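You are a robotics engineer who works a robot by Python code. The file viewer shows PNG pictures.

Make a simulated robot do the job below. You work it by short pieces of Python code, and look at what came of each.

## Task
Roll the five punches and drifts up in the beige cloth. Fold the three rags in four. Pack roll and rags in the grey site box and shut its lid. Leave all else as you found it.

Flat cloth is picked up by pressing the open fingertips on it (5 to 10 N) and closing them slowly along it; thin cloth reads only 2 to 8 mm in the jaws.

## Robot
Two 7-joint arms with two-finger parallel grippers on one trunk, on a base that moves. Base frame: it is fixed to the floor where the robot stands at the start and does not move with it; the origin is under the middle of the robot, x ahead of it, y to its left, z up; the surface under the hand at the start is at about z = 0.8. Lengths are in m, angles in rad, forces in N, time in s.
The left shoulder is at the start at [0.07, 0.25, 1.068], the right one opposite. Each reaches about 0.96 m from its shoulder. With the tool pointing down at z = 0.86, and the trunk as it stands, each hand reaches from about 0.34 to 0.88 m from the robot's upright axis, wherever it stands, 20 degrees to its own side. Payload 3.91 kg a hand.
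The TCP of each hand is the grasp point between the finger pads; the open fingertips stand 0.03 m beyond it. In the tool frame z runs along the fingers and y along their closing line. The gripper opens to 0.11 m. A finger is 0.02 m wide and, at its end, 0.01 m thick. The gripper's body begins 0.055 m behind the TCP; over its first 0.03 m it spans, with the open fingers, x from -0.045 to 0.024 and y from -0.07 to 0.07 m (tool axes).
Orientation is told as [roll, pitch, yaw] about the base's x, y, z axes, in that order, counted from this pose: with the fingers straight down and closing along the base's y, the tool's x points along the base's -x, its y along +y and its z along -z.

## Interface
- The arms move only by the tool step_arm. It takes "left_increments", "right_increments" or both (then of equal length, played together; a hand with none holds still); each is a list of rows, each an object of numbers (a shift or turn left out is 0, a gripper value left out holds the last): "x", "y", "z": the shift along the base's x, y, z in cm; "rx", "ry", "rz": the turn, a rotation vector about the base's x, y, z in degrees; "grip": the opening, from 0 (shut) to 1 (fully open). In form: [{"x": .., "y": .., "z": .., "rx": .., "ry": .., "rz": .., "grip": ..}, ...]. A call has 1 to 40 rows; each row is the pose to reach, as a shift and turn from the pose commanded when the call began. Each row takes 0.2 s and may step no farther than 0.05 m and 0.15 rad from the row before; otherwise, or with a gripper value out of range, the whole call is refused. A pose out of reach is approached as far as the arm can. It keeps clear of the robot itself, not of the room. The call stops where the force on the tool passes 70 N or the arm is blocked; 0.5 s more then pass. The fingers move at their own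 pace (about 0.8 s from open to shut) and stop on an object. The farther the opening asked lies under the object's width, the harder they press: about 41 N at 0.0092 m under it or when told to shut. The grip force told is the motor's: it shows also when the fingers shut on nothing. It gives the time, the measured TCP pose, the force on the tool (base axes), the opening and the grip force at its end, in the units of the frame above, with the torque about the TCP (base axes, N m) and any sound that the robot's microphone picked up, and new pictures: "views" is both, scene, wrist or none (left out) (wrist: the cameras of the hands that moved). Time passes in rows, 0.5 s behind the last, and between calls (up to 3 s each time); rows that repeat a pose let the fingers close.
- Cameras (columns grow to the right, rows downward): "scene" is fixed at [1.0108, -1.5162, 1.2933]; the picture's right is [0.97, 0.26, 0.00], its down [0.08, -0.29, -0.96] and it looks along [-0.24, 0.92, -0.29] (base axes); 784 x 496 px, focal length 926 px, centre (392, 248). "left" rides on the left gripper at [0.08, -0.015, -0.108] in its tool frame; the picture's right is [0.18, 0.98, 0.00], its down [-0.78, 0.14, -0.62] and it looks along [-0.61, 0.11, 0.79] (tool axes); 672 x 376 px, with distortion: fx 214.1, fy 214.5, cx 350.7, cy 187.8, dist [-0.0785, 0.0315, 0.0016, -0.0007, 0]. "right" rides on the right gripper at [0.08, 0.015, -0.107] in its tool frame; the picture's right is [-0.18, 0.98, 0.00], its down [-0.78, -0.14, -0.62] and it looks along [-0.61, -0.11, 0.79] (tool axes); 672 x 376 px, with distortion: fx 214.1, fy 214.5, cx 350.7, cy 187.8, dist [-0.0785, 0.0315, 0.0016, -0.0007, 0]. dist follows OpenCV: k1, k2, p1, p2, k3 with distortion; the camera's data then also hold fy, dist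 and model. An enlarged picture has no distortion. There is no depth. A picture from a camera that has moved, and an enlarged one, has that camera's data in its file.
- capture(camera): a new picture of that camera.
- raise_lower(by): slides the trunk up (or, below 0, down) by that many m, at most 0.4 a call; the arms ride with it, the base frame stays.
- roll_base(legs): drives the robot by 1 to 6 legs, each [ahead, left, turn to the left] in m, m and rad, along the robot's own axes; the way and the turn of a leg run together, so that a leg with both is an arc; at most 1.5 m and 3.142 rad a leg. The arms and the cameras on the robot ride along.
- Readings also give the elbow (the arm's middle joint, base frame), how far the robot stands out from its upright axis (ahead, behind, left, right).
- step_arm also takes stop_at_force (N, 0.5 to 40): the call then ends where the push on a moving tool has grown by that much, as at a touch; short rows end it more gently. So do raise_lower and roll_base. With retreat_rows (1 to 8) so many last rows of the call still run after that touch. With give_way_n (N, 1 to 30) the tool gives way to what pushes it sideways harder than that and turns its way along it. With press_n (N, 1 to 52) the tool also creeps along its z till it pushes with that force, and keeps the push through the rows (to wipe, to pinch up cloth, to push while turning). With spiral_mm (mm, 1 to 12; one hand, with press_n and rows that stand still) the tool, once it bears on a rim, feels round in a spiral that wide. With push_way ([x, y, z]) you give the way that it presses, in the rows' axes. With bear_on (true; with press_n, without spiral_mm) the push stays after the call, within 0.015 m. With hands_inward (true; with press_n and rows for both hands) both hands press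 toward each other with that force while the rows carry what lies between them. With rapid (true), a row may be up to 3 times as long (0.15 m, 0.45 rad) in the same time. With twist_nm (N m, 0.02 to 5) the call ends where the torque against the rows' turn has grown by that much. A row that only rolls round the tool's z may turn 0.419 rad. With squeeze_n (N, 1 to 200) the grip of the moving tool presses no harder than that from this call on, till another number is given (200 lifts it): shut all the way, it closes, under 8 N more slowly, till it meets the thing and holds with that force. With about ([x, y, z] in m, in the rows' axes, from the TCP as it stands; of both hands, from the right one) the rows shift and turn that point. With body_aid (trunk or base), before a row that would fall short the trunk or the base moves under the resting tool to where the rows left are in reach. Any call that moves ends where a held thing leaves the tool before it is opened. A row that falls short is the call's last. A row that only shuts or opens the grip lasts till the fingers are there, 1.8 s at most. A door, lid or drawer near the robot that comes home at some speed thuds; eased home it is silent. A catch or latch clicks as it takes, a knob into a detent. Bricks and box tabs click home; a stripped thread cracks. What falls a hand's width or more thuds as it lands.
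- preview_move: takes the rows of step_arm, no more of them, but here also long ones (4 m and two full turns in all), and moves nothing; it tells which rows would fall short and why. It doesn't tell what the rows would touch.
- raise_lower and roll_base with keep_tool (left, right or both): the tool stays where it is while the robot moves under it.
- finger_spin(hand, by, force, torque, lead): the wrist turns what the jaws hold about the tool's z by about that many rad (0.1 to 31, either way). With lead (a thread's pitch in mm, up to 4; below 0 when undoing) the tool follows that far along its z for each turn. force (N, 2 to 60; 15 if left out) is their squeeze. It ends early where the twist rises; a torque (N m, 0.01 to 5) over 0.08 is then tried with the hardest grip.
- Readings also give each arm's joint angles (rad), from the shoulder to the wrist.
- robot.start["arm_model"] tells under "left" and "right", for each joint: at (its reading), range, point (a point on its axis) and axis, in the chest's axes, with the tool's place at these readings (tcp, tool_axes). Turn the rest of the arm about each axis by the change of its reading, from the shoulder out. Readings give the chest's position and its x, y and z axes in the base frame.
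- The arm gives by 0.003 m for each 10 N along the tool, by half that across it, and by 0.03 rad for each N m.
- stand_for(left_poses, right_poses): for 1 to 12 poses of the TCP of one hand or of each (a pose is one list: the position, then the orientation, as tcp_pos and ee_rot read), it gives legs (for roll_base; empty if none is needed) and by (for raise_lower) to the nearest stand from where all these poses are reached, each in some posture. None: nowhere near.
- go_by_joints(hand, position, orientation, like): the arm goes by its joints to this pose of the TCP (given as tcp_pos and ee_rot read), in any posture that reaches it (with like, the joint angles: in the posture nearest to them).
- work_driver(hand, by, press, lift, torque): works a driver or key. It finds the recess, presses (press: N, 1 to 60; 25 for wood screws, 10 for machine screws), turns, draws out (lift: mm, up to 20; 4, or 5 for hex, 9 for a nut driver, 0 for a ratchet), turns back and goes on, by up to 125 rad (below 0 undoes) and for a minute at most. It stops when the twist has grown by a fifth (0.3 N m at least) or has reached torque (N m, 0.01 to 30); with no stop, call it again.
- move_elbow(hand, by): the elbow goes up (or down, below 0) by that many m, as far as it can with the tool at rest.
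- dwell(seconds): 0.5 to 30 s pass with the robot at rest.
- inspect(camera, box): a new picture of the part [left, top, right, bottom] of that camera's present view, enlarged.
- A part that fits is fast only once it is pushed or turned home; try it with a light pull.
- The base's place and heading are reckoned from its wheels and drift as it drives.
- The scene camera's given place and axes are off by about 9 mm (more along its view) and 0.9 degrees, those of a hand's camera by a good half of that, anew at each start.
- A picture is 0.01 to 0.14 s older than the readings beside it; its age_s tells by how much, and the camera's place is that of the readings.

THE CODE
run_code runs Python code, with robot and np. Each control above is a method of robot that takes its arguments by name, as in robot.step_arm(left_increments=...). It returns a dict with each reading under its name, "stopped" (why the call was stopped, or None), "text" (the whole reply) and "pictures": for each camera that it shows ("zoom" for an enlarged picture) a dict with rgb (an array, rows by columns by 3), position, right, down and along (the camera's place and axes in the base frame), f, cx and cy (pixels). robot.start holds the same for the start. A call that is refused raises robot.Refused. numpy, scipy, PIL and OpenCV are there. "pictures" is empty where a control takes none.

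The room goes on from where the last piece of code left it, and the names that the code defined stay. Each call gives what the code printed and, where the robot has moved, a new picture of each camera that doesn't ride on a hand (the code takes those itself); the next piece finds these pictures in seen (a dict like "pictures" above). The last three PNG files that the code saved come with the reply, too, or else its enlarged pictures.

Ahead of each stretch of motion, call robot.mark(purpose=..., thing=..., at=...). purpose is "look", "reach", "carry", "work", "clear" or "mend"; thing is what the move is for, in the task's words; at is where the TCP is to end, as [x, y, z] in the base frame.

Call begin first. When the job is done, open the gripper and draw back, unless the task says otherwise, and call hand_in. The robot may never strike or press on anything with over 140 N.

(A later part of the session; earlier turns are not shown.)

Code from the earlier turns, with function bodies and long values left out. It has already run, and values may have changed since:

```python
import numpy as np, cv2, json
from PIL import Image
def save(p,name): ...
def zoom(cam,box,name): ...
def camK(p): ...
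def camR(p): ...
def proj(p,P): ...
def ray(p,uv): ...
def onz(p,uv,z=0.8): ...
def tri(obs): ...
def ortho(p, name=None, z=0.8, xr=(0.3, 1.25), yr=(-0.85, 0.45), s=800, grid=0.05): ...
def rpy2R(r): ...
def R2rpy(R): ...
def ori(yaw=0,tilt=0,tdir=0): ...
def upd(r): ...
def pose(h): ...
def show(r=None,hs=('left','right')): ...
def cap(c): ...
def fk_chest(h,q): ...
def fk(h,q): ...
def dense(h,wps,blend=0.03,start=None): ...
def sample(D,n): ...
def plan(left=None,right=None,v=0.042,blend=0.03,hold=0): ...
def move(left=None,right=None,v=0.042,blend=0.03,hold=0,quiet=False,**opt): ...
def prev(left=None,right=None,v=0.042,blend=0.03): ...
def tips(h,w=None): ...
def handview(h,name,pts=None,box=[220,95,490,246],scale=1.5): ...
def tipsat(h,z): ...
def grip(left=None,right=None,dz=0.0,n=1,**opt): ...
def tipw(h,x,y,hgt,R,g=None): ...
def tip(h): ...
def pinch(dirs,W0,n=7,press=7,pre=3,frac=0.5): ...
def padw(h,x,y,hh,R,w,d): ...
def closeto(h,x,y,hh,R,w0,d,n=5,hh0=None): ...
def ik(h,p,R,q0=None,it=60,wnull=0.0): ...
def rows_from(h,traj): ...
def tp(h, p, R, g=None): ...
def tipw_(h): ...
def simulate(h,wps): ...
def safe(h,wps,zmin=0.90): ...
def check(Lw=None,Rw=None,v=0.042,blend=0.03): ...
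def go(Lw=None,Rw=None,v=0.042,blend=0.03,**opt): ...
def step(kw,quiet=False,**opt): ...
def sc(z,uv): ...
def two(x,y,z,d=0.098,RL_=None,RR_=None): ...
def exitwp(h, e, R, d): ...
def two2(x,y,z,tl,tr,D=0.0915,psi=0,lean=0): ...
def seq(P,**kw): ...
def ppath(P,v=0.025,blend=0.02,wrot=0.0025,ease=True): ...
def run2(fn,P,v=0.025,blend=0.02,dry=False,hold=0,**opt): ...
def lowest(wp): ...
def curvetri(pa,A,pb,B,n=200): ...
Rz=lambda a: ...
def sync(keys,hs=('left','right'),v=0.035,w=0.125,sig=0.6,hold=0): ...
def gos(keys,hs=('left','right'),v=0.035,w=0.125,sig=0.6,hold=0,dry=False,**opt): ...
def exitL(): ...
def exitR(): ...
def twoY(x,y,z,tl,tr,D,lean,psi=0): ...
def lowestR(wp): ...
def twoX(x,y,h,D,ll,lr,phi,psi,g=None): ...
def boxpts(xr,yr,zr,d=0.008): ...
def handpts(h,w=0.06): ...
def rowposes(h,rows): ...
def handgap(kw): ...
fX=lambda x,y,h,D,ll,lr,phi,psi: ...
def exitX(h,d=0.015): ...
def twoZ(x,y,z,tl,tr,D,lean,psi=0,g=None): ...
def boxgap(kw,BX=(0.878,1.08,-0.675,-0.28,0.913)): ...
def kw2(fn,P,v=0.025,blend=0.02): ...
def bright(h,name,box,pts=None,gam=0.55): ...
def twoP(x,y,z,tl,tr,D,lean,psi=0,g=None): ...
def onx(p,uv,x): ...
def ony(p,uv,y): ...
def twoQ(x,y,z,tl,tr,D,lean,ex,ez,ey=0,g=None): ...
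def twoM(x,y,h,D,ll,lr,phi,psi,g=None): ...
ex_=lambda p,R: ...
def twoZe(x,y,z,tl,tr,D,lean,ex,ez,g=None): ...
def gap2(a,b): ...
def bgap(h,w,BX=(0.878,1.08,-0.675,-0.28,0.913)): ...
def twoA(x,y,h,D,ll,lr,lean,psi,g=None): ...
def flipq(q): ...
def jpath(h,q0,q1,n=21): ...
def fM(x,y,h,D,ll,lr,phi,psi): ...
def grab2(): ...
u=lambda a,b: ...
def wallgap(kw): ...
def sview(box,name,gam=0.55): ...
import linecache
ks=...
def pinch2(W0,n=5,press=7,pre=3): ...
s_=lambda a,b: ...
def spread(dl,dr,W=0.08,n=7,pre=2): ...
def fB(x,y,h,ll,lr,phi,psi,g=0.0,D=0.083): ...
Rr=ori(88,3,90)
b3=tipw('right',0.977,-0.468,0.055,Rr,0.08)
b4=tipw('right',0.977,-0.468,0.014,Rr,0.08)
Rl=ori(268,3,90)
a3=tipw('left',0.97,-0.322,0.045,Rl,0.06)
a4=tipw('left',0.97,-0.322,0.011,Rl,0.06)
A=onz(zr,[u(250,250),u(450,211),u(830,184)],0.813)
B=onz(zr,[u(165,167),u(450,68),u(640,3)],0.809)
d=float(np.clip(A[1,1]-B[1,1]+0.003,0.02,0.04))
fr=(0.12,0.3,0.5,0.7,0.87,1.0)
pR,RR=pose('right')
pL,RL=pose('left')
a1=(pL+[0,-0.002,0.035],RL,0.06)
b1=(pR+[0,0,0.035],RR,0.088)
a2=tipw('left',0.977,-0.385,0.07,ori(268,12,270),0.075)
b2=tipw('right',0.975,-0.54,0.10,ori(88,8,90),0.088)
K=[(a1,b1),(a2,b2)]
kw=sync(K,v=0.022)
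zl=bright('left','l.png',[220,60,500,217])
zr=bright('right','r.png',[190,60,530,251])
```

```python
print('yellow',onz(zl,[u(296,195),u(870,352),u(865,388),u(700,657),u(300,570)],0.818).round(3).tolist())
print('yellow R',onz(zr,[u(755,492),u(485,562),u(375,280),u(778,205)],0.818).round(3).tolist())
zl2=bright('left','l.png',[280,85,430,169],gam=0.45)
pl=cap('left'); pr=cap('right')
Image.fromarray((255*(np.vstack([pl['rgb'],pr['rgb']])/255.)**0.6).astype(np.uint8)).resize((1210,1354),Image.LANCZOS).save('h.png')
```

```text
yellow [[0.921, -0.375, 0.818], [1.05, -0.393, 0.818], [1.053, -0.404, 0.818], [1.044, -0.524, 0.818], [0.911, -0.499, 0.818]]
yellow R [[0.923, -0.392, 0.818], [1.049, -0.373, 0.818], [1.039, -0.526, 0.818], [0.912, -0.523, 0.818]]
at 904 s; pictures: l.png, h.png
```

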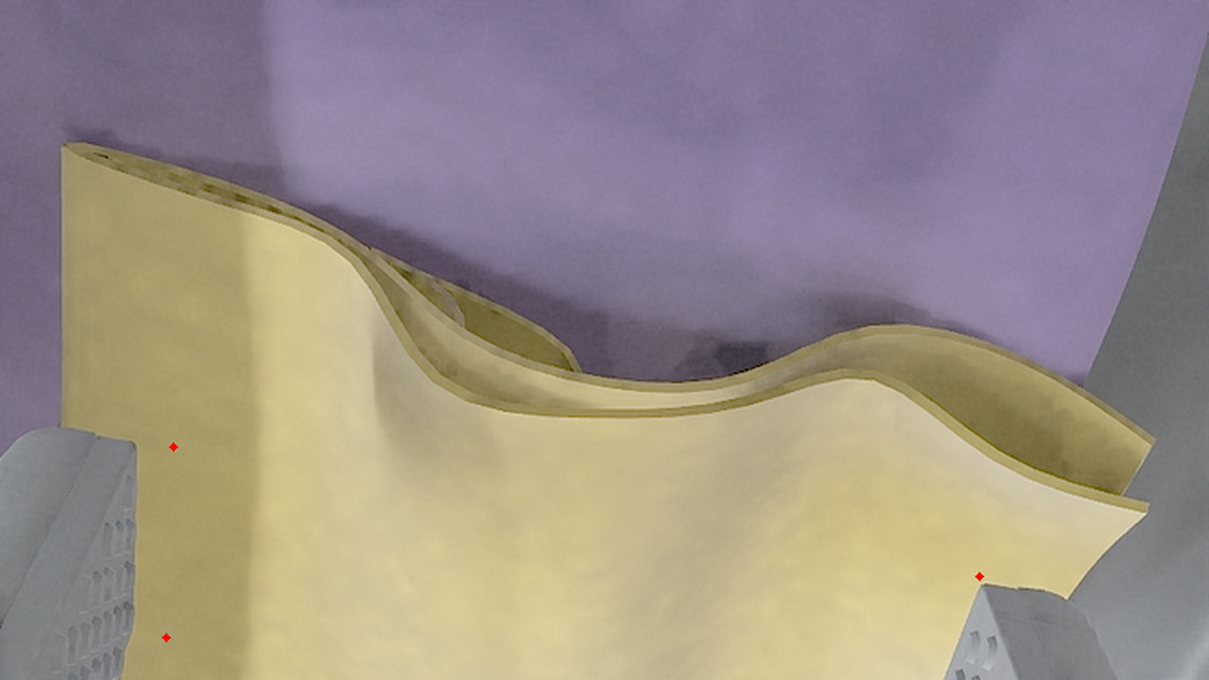

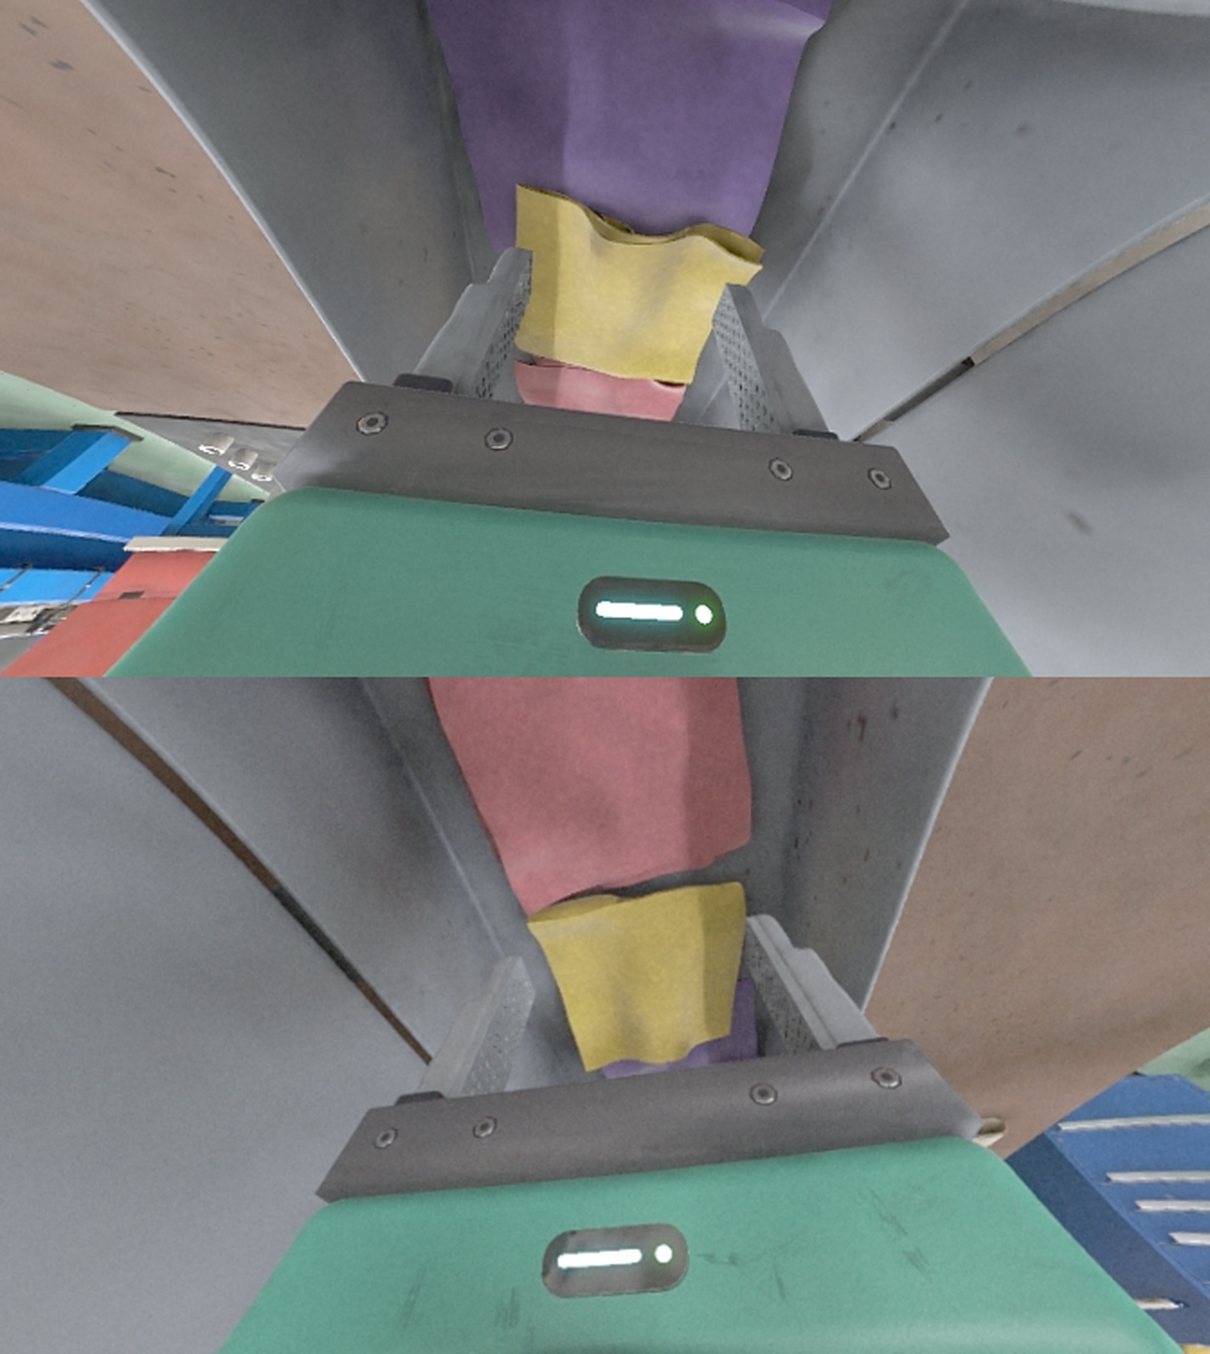

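```python
zt=sview([700,95,784,175],'t.png',0.7)
zl_=sview([600,90,784,400],'lid.png',0.8)
print(zt['f'],zt['cx'],zt['cy'],zl_['f'])
```

```text
5738.4 -1646.4 948.6 1480.9
at 904 s; pictures: t.png, lid.png
```

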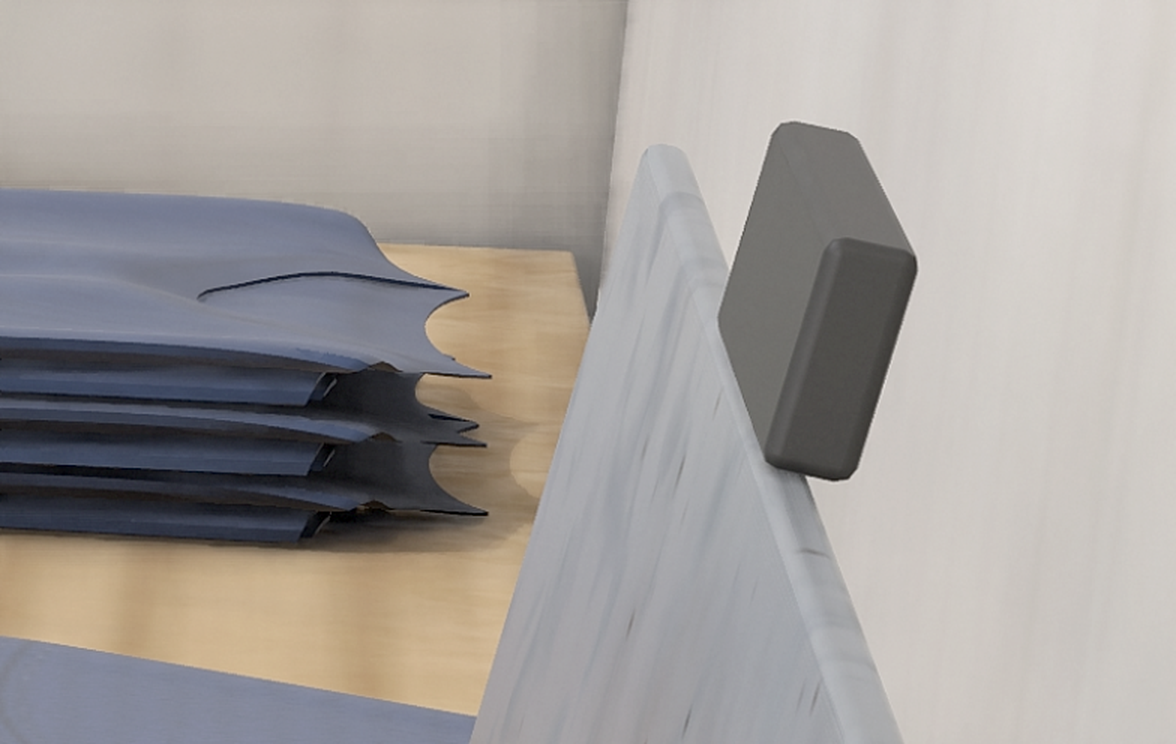

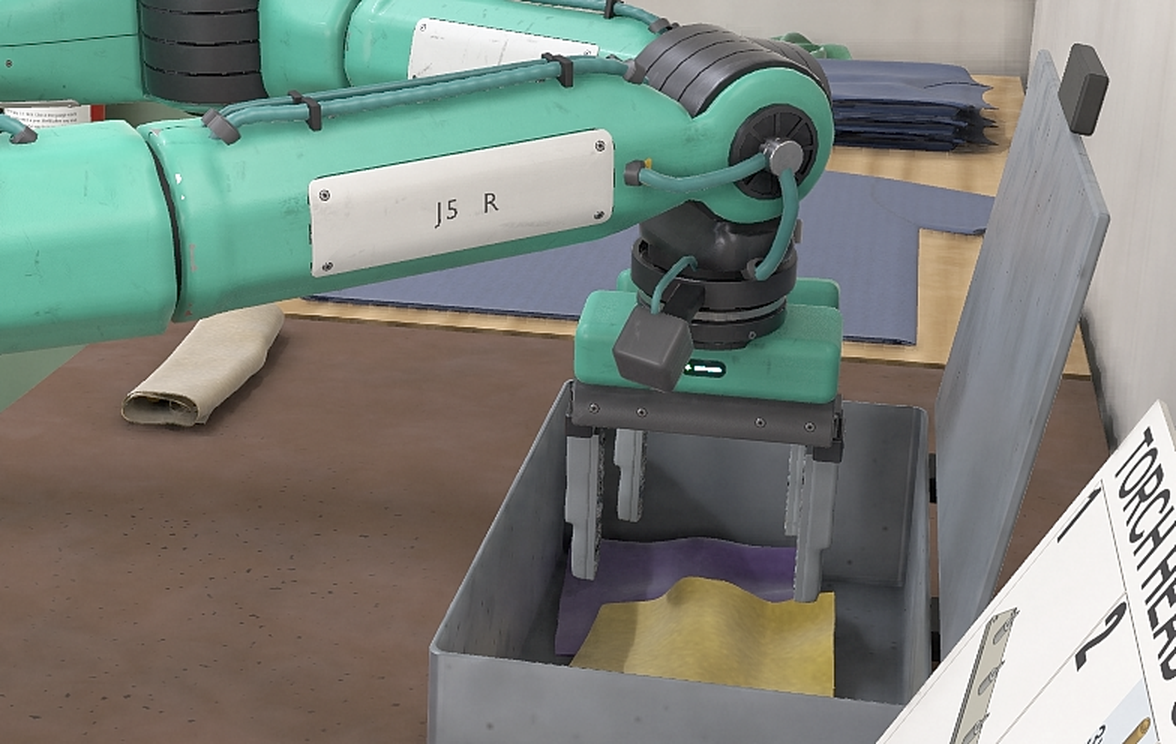

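```python
s1=lambda z,a,b:sc(z,(a/1.5,b/1.5))
print('bench back edge',onz(zl_,[s1(zl_,1090,378),s1(zl_,1108,440),s1(zl_,1020,78)],0.8).round(3).tolist())
print('rim corners (scene)',onz(zl_,[s1(zl_,430,648),s1(zl_,570,381),s1(zl_,926,407)],0.907).round(3).tolist())
# lid corners: on the end planes of the box
def ony_(z,uv,y):
    v=ray(z,uv)[0]; o=np.array(z['position']); return o+v*(y-o[1])/v[1]
print('lid far corner',ony_(zt,s1(zt,662,146),-0.283).round(3),'near corner',ony_(zl_,s1(zl_,1103,215),-0.687).round(3))
for zz in(1.135,1.14,1.145,1.15): print(zz,onz(zt,[s1(zt,835,240),s1(zt,783,124),s1(zt,915,253),s1(zt,850,133)],zz).round(3).tolist())
print('tab root',ony_(zt,s1(zt,765,462),-0.525).round(3),ony_(zt,s1(zt,720,320),-0.445).round(3),'tip',ony_(zt,s1(zt,875,243),-0.525).round(3))
```

```text
bench back edge [[1.232, 0.188, 0.8], [1.229, 0.038, 0.8], [1.282, 1.595, 0.8]]
rim corners (scene) [[0.874, -0.661, 0.907], [0.889, -0.265, 0.907], [1.089, -0.264, 0.907]]
lid far corner [ 1.128 -0.283  1.113] near corner [ 1.116 -0.687  1.114]
1.135 [[1.127, -0.499, 1.135], [1.13, -0.411, 1.135], [1.135, -0.506, 1.135], [1.137, -0.416, 1.135]]
1.14 [[1.123, -0.531, 1.14], [1.126, -0.446, 1.14], [1.131, -0.538, 1.14], [1.133, -0.451, 1.14]]
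1.145 [[1.12, -0.563, 1.145], [1.122, -0.481, 1.145], [1.127, -0.57, 1.145], [1.129, -0.486, 1.145]]
1.15 [[1.116, -0.596, 1.15], [1.119, -0.516, 1.15], [1.123, -0.602, 1.15], [1.125, -0.52, 1.15]]
tab root [ 1.12  -0.525  1.114] [ 1.122 -0.445  1.117] tip [ 1.128 -0.525  1.139]
at 904 s; pictures: none, as the robot has not moved
```

```python
Rl=ori(268,0,0); Rr=ori(88,0,0)
a1=tipw('left',0.965,-0.37,0.15,ori(268,8,270),0.10); b1=tipw('right',0.955,-0.555,0.165,ori(88,6,90),0.088)
a2=tipw('left',0.78,-0.17,0.18,ori(268,3,270),0.10); b2=tipw('right',0.80,-0.62,0.21,Rr,0.088)
a3=tipw('left',0.597,0.04,0.10,Rl,0.10); b3=tipw('right',0.66,-0.68,0.22,Rr,0.088)
K=[(a1,b1),(a2,b2),(a3,b3)]
kw=sync(K,v=0.04); print(handgap(kw).min(),wallgap(kw))
for i,h in enumerate(('left','right')):
    o=simulate(h,[k[i] for k in K]); print(h,o[-1][2][3].round(3),o[-1][0].round(2))
robot.mark(purpose='reach',thing='roll',at=[0.597,0.04,0.834])
r=gos(K,v=0.04)
zl=bright('left','l.png',[130,0,570,246],gam=0.8); zs=sview([320,190,450,272],'z.png',0.8)
```

```text
0.085 [0.025, 0.038]
left [0.256 0.175 1.07 ] [ 1.88  1.61 -1.73  2.04  1.63 -1.71 -1.18]
right [ 0.53  -1.009  1.128] [ 1.75  0.84 -1.32  2.03  1.86 -1.86 -0.29]
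t 908.4 stopped: None
  left pos [0.5966, 0.0402, 0.9325] rot [ -0.1  -0.2 -91.8] F [-0.2, 0.8, 0.2] w 0.0995 gf 0.0 q [1.81, 1.618, -1.663, 2.044, 1.63, -1.705, -1.173]
  right pos [0.6599, -0.6798, 1.0486] rot [ 0.1 -0.4 87.9] F [-0.2, 0.5, -0.5] w 0.0883 gf 0.0 q [1.824, 0.85, -1.408, 2.033, 1.887, -1.798, -0.3]
at 908 s; pictures: scene, l.png, z.png
```

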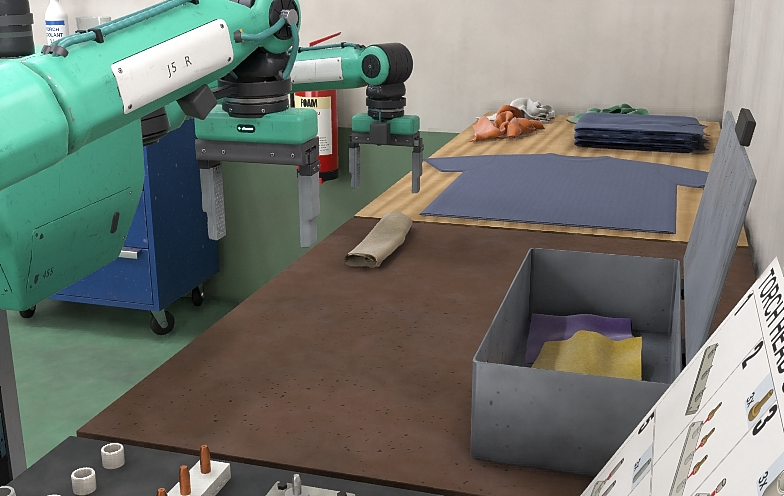

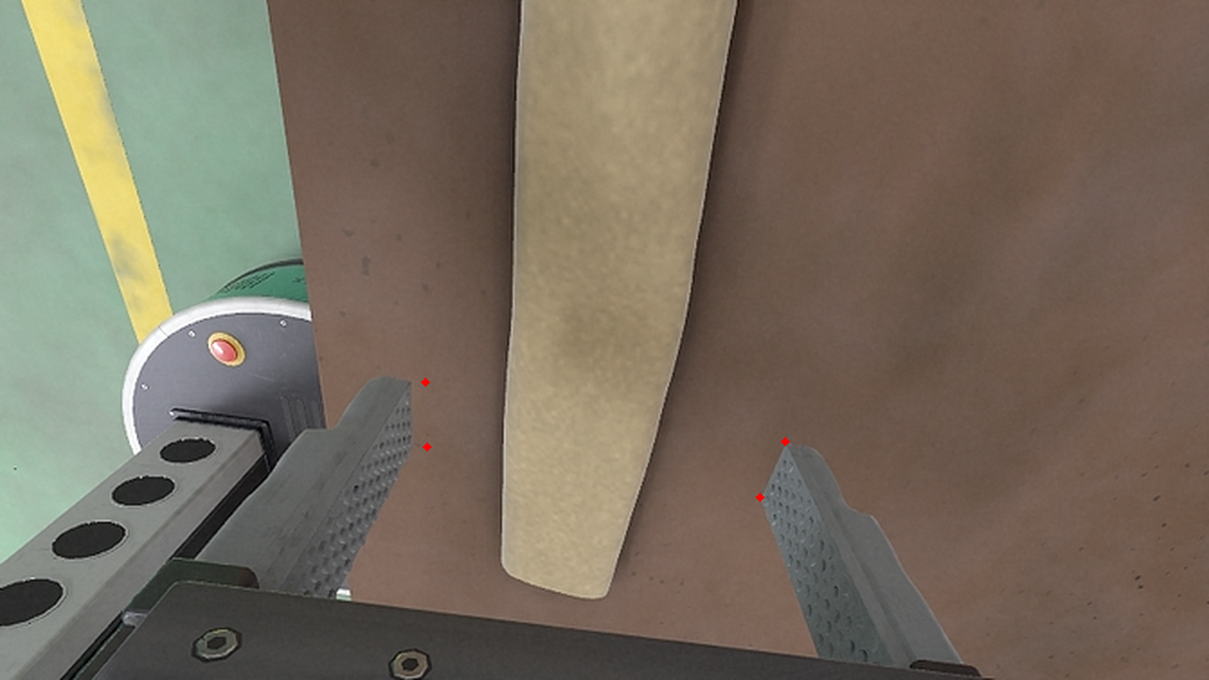

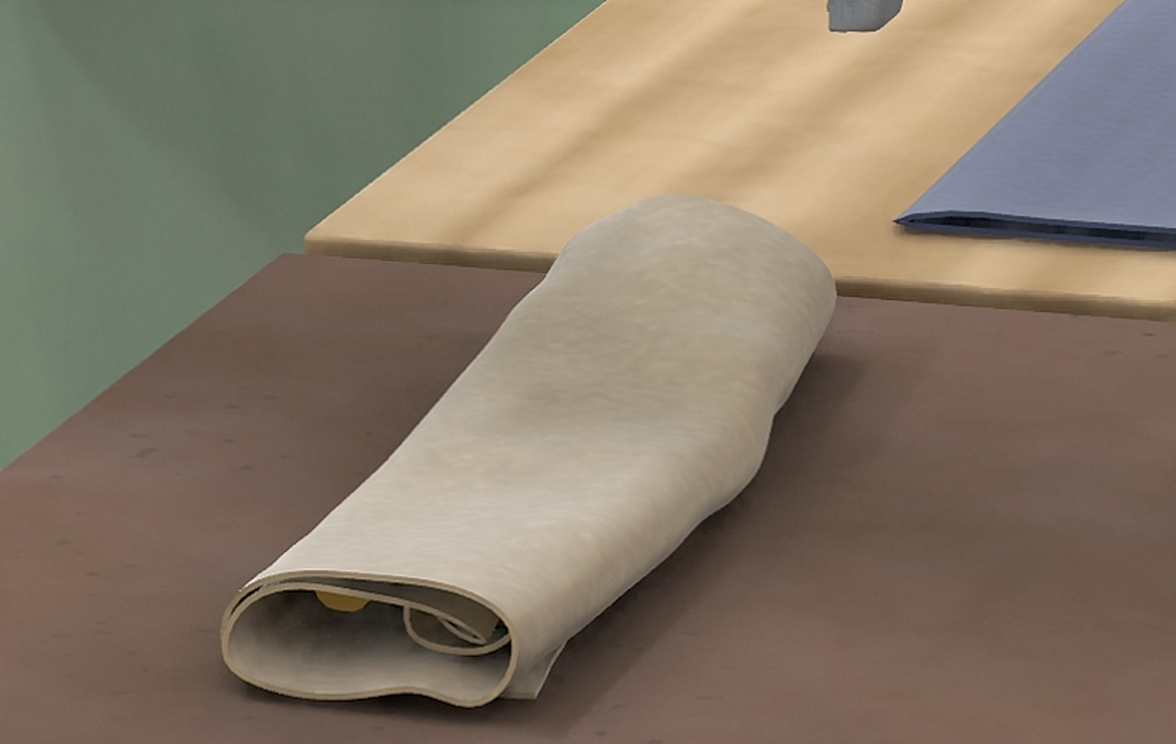

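```python
print(onz(zl,[u(522,5),u(736,5),u(516,200),u(708,200),u(510,350),u(678,350),u(502,565),u(606,595)],0.815).round(3).tolist())
pl=cap('left'); a=ortho(pl,None,z=0.815,xr=(0.50,0.70),yr=(-0.16,0.22),s=3000,grid=0.02); Image.fromarray(a).save('o.png')
hits=[k for k in ks if 'roll' in ''.join(linecache.cache[k][2]) and "purpose='carry'" in ''.join(linecache.cache[k][2]) and "thing='roll" in ''.join(linecache.cache[k][2])]
print(hits)
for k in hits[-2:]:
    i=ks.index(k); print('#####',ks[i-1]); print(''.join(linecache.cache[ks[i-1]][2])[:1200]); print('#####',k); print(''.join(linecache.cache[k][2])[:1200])
```

```text
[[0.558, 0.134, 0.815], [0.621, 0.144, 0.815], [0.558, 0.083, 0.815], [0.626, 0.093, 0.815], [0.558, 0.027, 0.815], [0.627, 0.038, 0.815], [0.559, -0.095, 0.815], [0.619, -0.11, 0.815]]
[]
at 908 s; pictures: o.png
```

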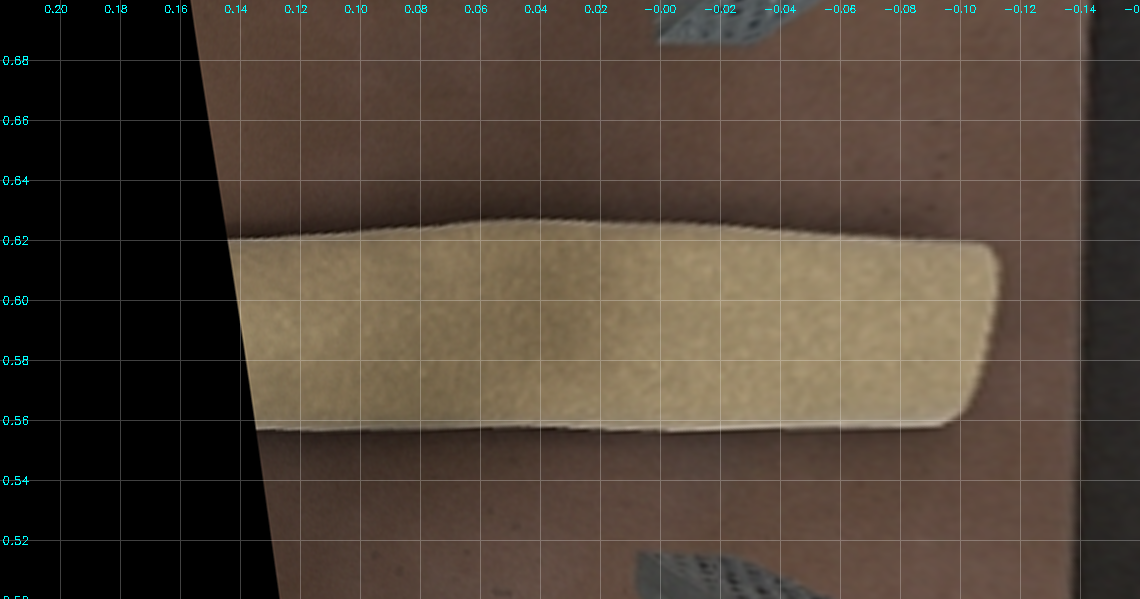

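```python
import re
ks=sorted([k for k in linecache.cache if k.startswith('code')],key=lambda k:int(''.join(ch for ch in k if ch.isdigit()) or 0))
hits=[k for k in ks[:-3] if re.search(r"thing='[^']*(roll|beige|bundle)[^']*'",''.join(linecache.cache[k][2]))]
print(hits)
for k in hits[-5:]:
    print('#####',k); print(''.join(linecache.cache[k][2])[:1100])
```

```text
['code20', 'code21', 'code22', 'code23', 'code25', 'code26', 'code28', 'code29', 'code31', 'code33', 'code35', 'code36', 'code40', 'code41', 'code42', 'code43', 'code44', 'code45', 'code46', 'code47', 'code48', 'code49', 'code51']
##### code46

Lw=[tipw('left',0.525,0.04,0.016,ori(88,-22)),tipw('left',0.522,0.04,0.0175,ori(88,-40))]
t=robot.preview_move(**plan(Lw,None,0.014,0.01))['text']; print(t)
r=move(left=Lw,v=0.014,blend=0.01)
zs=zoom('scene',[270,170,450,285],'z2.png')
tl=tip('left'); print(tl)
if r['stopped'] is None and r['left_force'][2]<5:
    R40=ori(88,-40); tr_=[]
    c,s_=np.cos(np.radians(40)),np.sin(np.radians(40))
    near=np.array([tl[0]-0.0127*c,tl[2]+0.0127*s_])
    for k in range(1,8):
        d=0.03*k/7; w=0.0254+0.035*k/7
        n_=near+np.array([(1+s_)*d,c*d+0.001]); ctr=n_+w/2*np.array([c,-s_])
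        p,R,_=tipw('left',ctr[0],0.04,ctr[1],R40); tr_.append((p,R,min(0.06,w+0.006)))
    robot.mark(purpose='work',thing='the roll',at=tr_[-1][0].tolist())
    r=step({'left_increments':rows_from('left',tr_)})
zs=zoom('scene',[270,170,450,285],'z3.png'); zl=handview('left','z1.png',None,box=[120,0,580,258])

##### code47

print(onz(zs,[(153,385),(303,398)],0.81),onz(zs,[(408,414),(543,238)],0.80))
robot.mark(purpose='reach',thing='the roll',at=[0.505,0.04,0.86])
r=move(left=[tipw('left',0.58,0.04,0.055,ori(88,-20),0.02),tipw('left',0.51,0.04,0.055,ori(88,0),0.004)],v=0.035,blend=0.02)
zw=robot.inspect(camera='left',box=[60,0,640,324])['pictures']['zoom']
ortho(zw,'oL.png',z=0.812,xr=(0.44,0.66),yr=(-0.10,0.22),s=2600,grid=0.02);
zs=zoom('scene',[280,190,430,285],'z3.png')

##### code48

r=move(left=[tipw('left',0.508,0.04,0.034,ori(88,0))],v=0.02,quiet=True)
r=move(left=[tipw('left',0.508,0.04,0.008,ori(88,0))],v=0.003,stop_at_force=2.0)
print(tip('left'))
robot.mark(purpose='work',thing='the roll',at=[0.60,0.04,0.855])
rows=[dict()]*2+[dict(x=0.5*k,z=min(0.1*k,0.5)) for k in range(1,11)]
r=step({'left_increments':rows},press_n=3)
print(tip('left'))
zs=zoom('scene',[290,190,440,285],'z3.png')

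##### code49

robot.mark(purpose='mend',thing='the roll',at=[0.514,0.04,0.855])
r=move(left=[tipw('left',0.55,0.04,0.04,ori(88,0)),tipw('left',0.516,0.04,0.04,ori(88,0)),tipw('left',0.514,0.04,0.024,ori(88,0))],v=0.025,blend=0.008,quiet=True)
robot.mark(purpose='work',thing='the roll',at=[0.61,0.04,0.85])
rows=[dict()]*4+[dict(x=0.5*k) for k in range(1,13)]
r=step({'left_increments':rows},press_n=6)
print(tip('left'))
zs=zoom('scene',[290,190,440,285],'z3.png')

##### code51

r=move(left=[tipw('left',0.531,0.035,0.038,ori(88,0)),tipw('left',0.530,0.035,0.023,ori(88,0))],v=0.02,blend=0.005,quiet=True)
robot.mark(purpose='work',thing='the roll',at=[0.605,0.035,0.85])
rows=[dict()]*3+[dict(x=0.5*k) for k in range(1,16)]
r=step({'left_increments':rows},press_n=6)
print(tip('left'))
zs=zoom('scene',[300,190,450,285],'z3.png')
at 908 s; pictures: none, as the robot has not moved
```

```python
Rl=ori(270,0,0)
robot.mark(purpose='reach',thing='roll',at=[0.5925,0.04,0.834])
r=gos([(tipw('left',0.5925,0.04,0.045,Rl,0.092),),(tipw('left',0.5925,0.04,0.002,Rl,0.092),)],('left',),v=0.022)
m0=np.array(r['left_moment']); f0=np.array(r['left_force']); print(m0)
zs0=sview([320,190,450,272],'z0.png',0.8)
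r=step({'left_increments':[dict(grip=0.0)]*5})
zs=sview([320,190,450,272],'z.png',0.8); zl=bright('left','l.png',[130,0,570,246],gam=0.8)
```

```text
t 910.2 stopped: None
  left pos [0.5924, 0.0386, 0.8337] rot [  0.    0.1 -90.2] F [-0.3, 0.5, 0.2] w 0.0915 gf 0.1 q [1.635, 1.628, -1.77, 2.058, 1.501, -1.45, -1.141]
[-0.07 -0.05  0.01]
t 912.5 stopped: None
  left pos [0.5921, 0.0393, 0.8345] rot [  0.   -0.1 -90.2] F [0.3, -0.4, 1.1] w 0.0257 gf 41.0 q [1.632, 1.63, -1.765, 2.056, 1.504, -1.45, -1.145]
at 913 s; pictures: scene, z0.png, z.png, l.png
```

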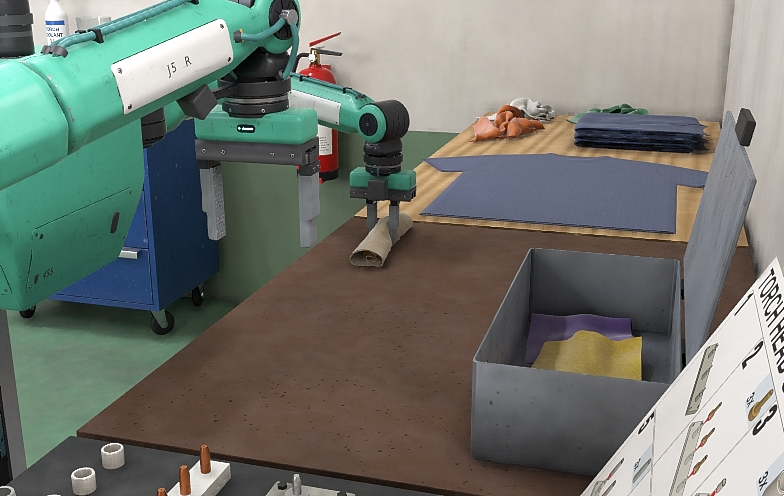

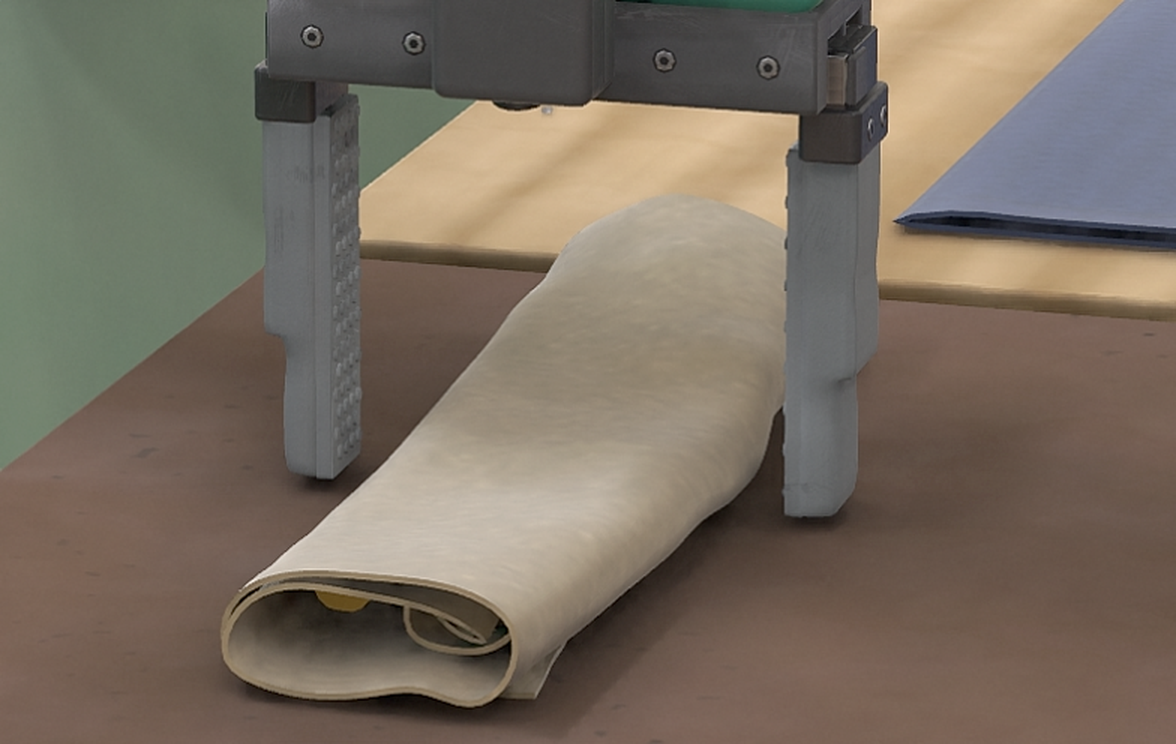

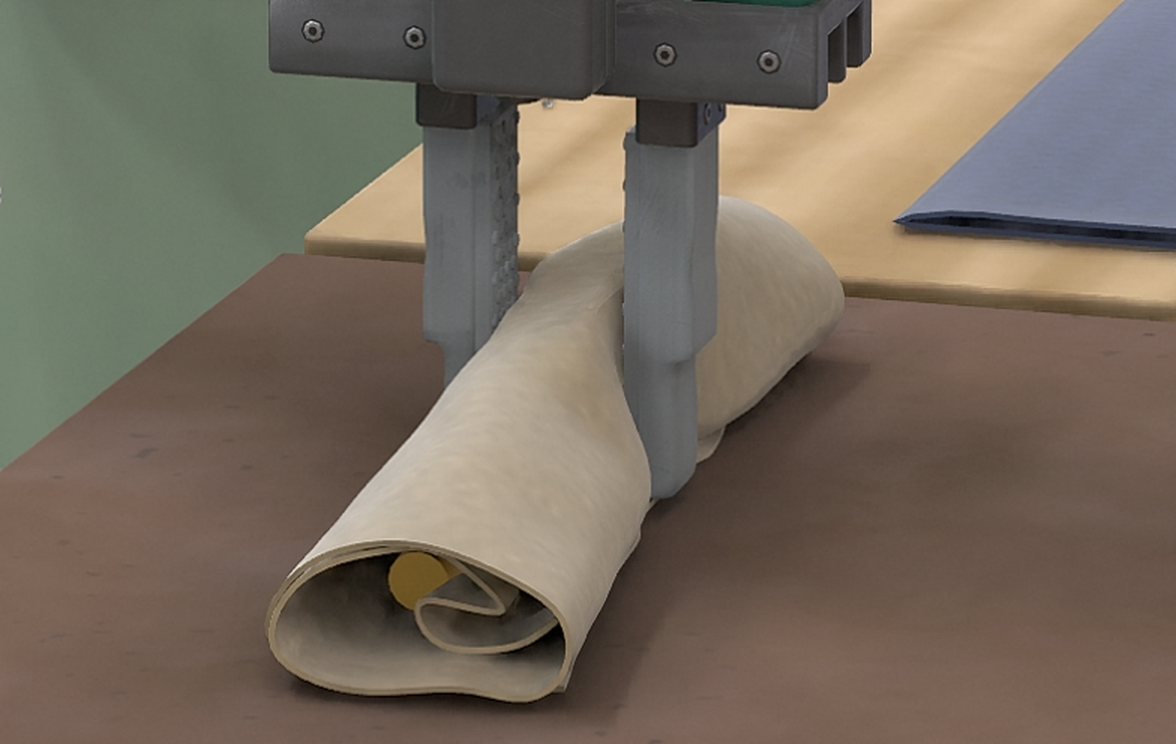

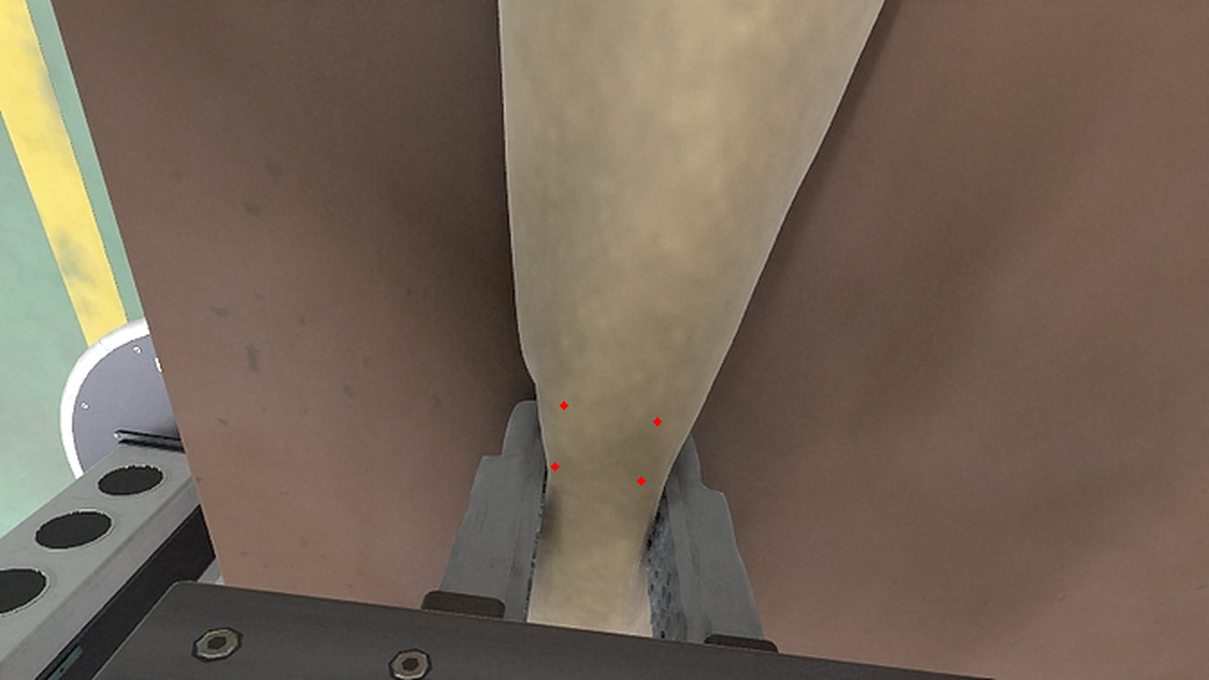

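```python
robot.mark(purpose='carry',thing='roll',at=[0.5925,0.04,0.86])
r=gos([(tipw('left',0.5925,0.04,0.027,Rl,0.0),)],('left',),v=0.012)
print(np.array(r['left_moment'])-m0,np.array(r['left_force'])-f0)
zs=sview([320,185,450,267],'z.png',0.8); zl=bright('left','l.png',[130,0,570,246],gam=0.8)
```

```text
t 915.1 stopped: None
  left pos [0.5929, 0.0398, 0.8585] rot [ -0.2   0.3 -90.2] F [-0.2, 0.6, -5.2] w 0.0158 gf 40.9 q [1.653, 1.634, -1.717, 2.063, 1.531, -1.518, -1.143]
[ 0.01 -0.01 -0.01] [ 0.1  0.1 -5.4]
at 915 s; pictures: scene, z.png, l.png
```

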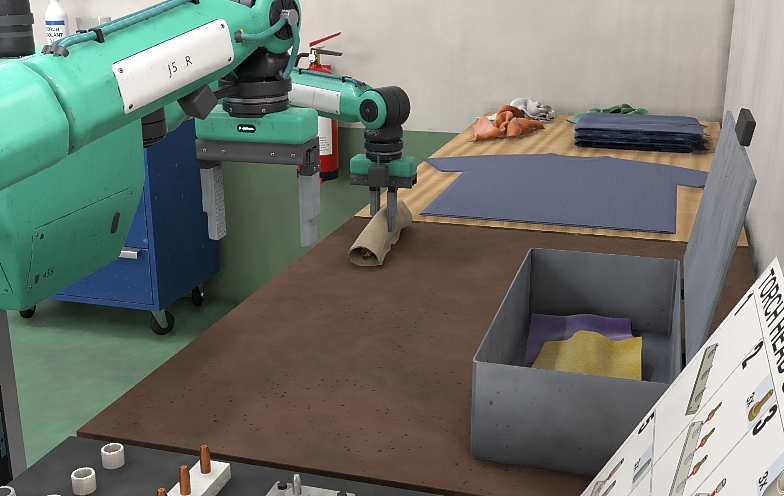

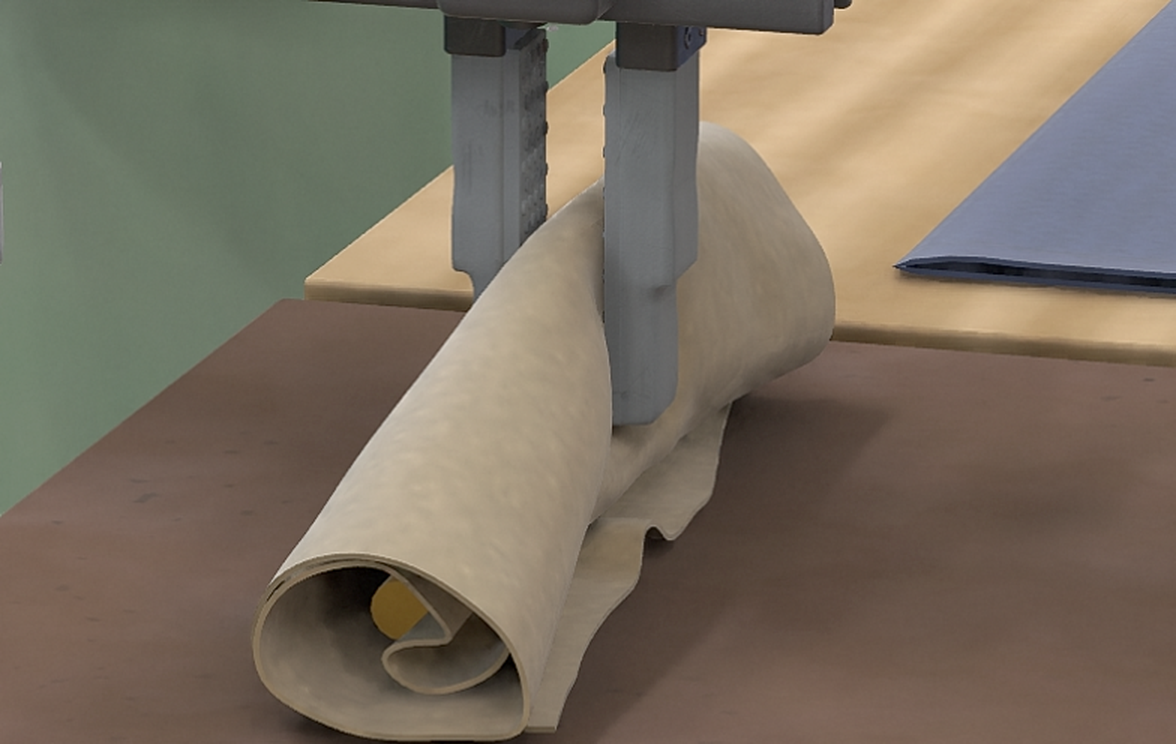

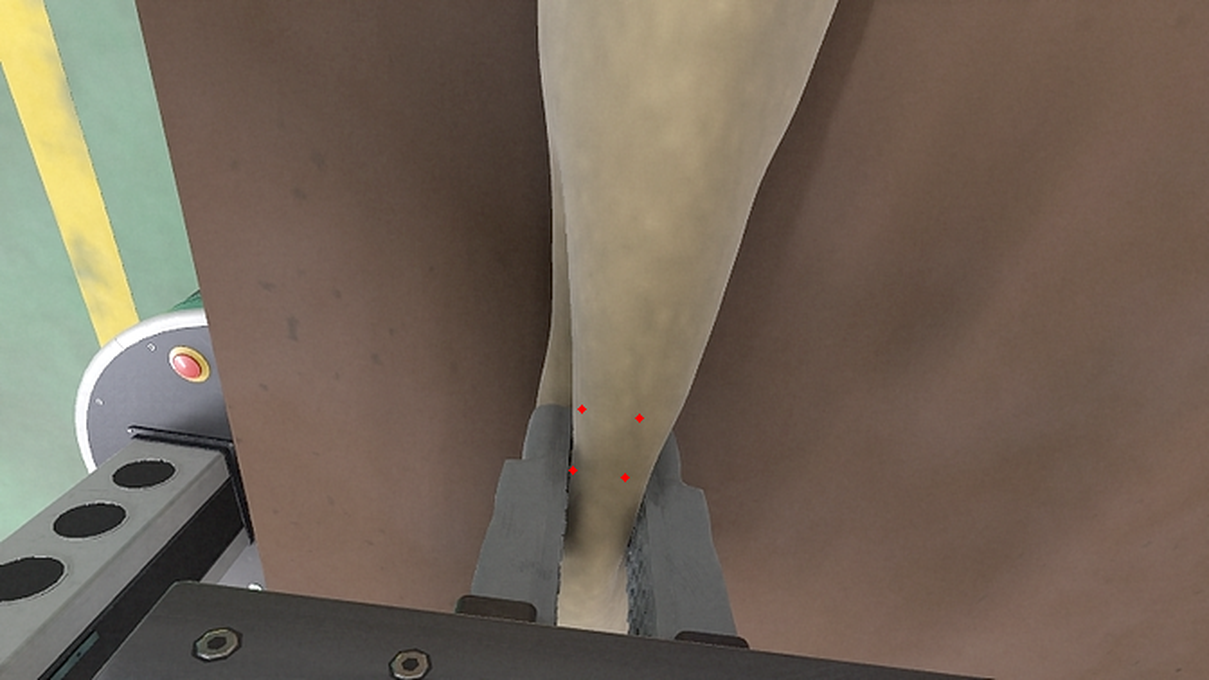

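```python
r=upd(robot.dwell(seconds=1.5)); show(r,['left']); print(np.array(r['left_moment'])-m0)
zs=sview([320,190,450,272],'z.png',0.6)
zs2=sview([340,236,400,274],'z2.png',0.45)
pl=cap('left'); Image.fromarray(pl['rgb']).resize((1209,680),Image.LANCZOS).save('l.png')
```

```text
t 916.7 stopped: None
  left pos [0.5928, 0.0399, 0.8584] rot [ -0.1   0.3 -90.2] F [-0.2, 0.5, -5.1] w 0.0158 gf 41.0 q [1.653, 1.634, -1.717, 2.063, 1.529, -1.518, -1.143]
[ 0.   -0.01  0.02]
at 918 s; pictures: scene, z.png, z2.png, l.png
```

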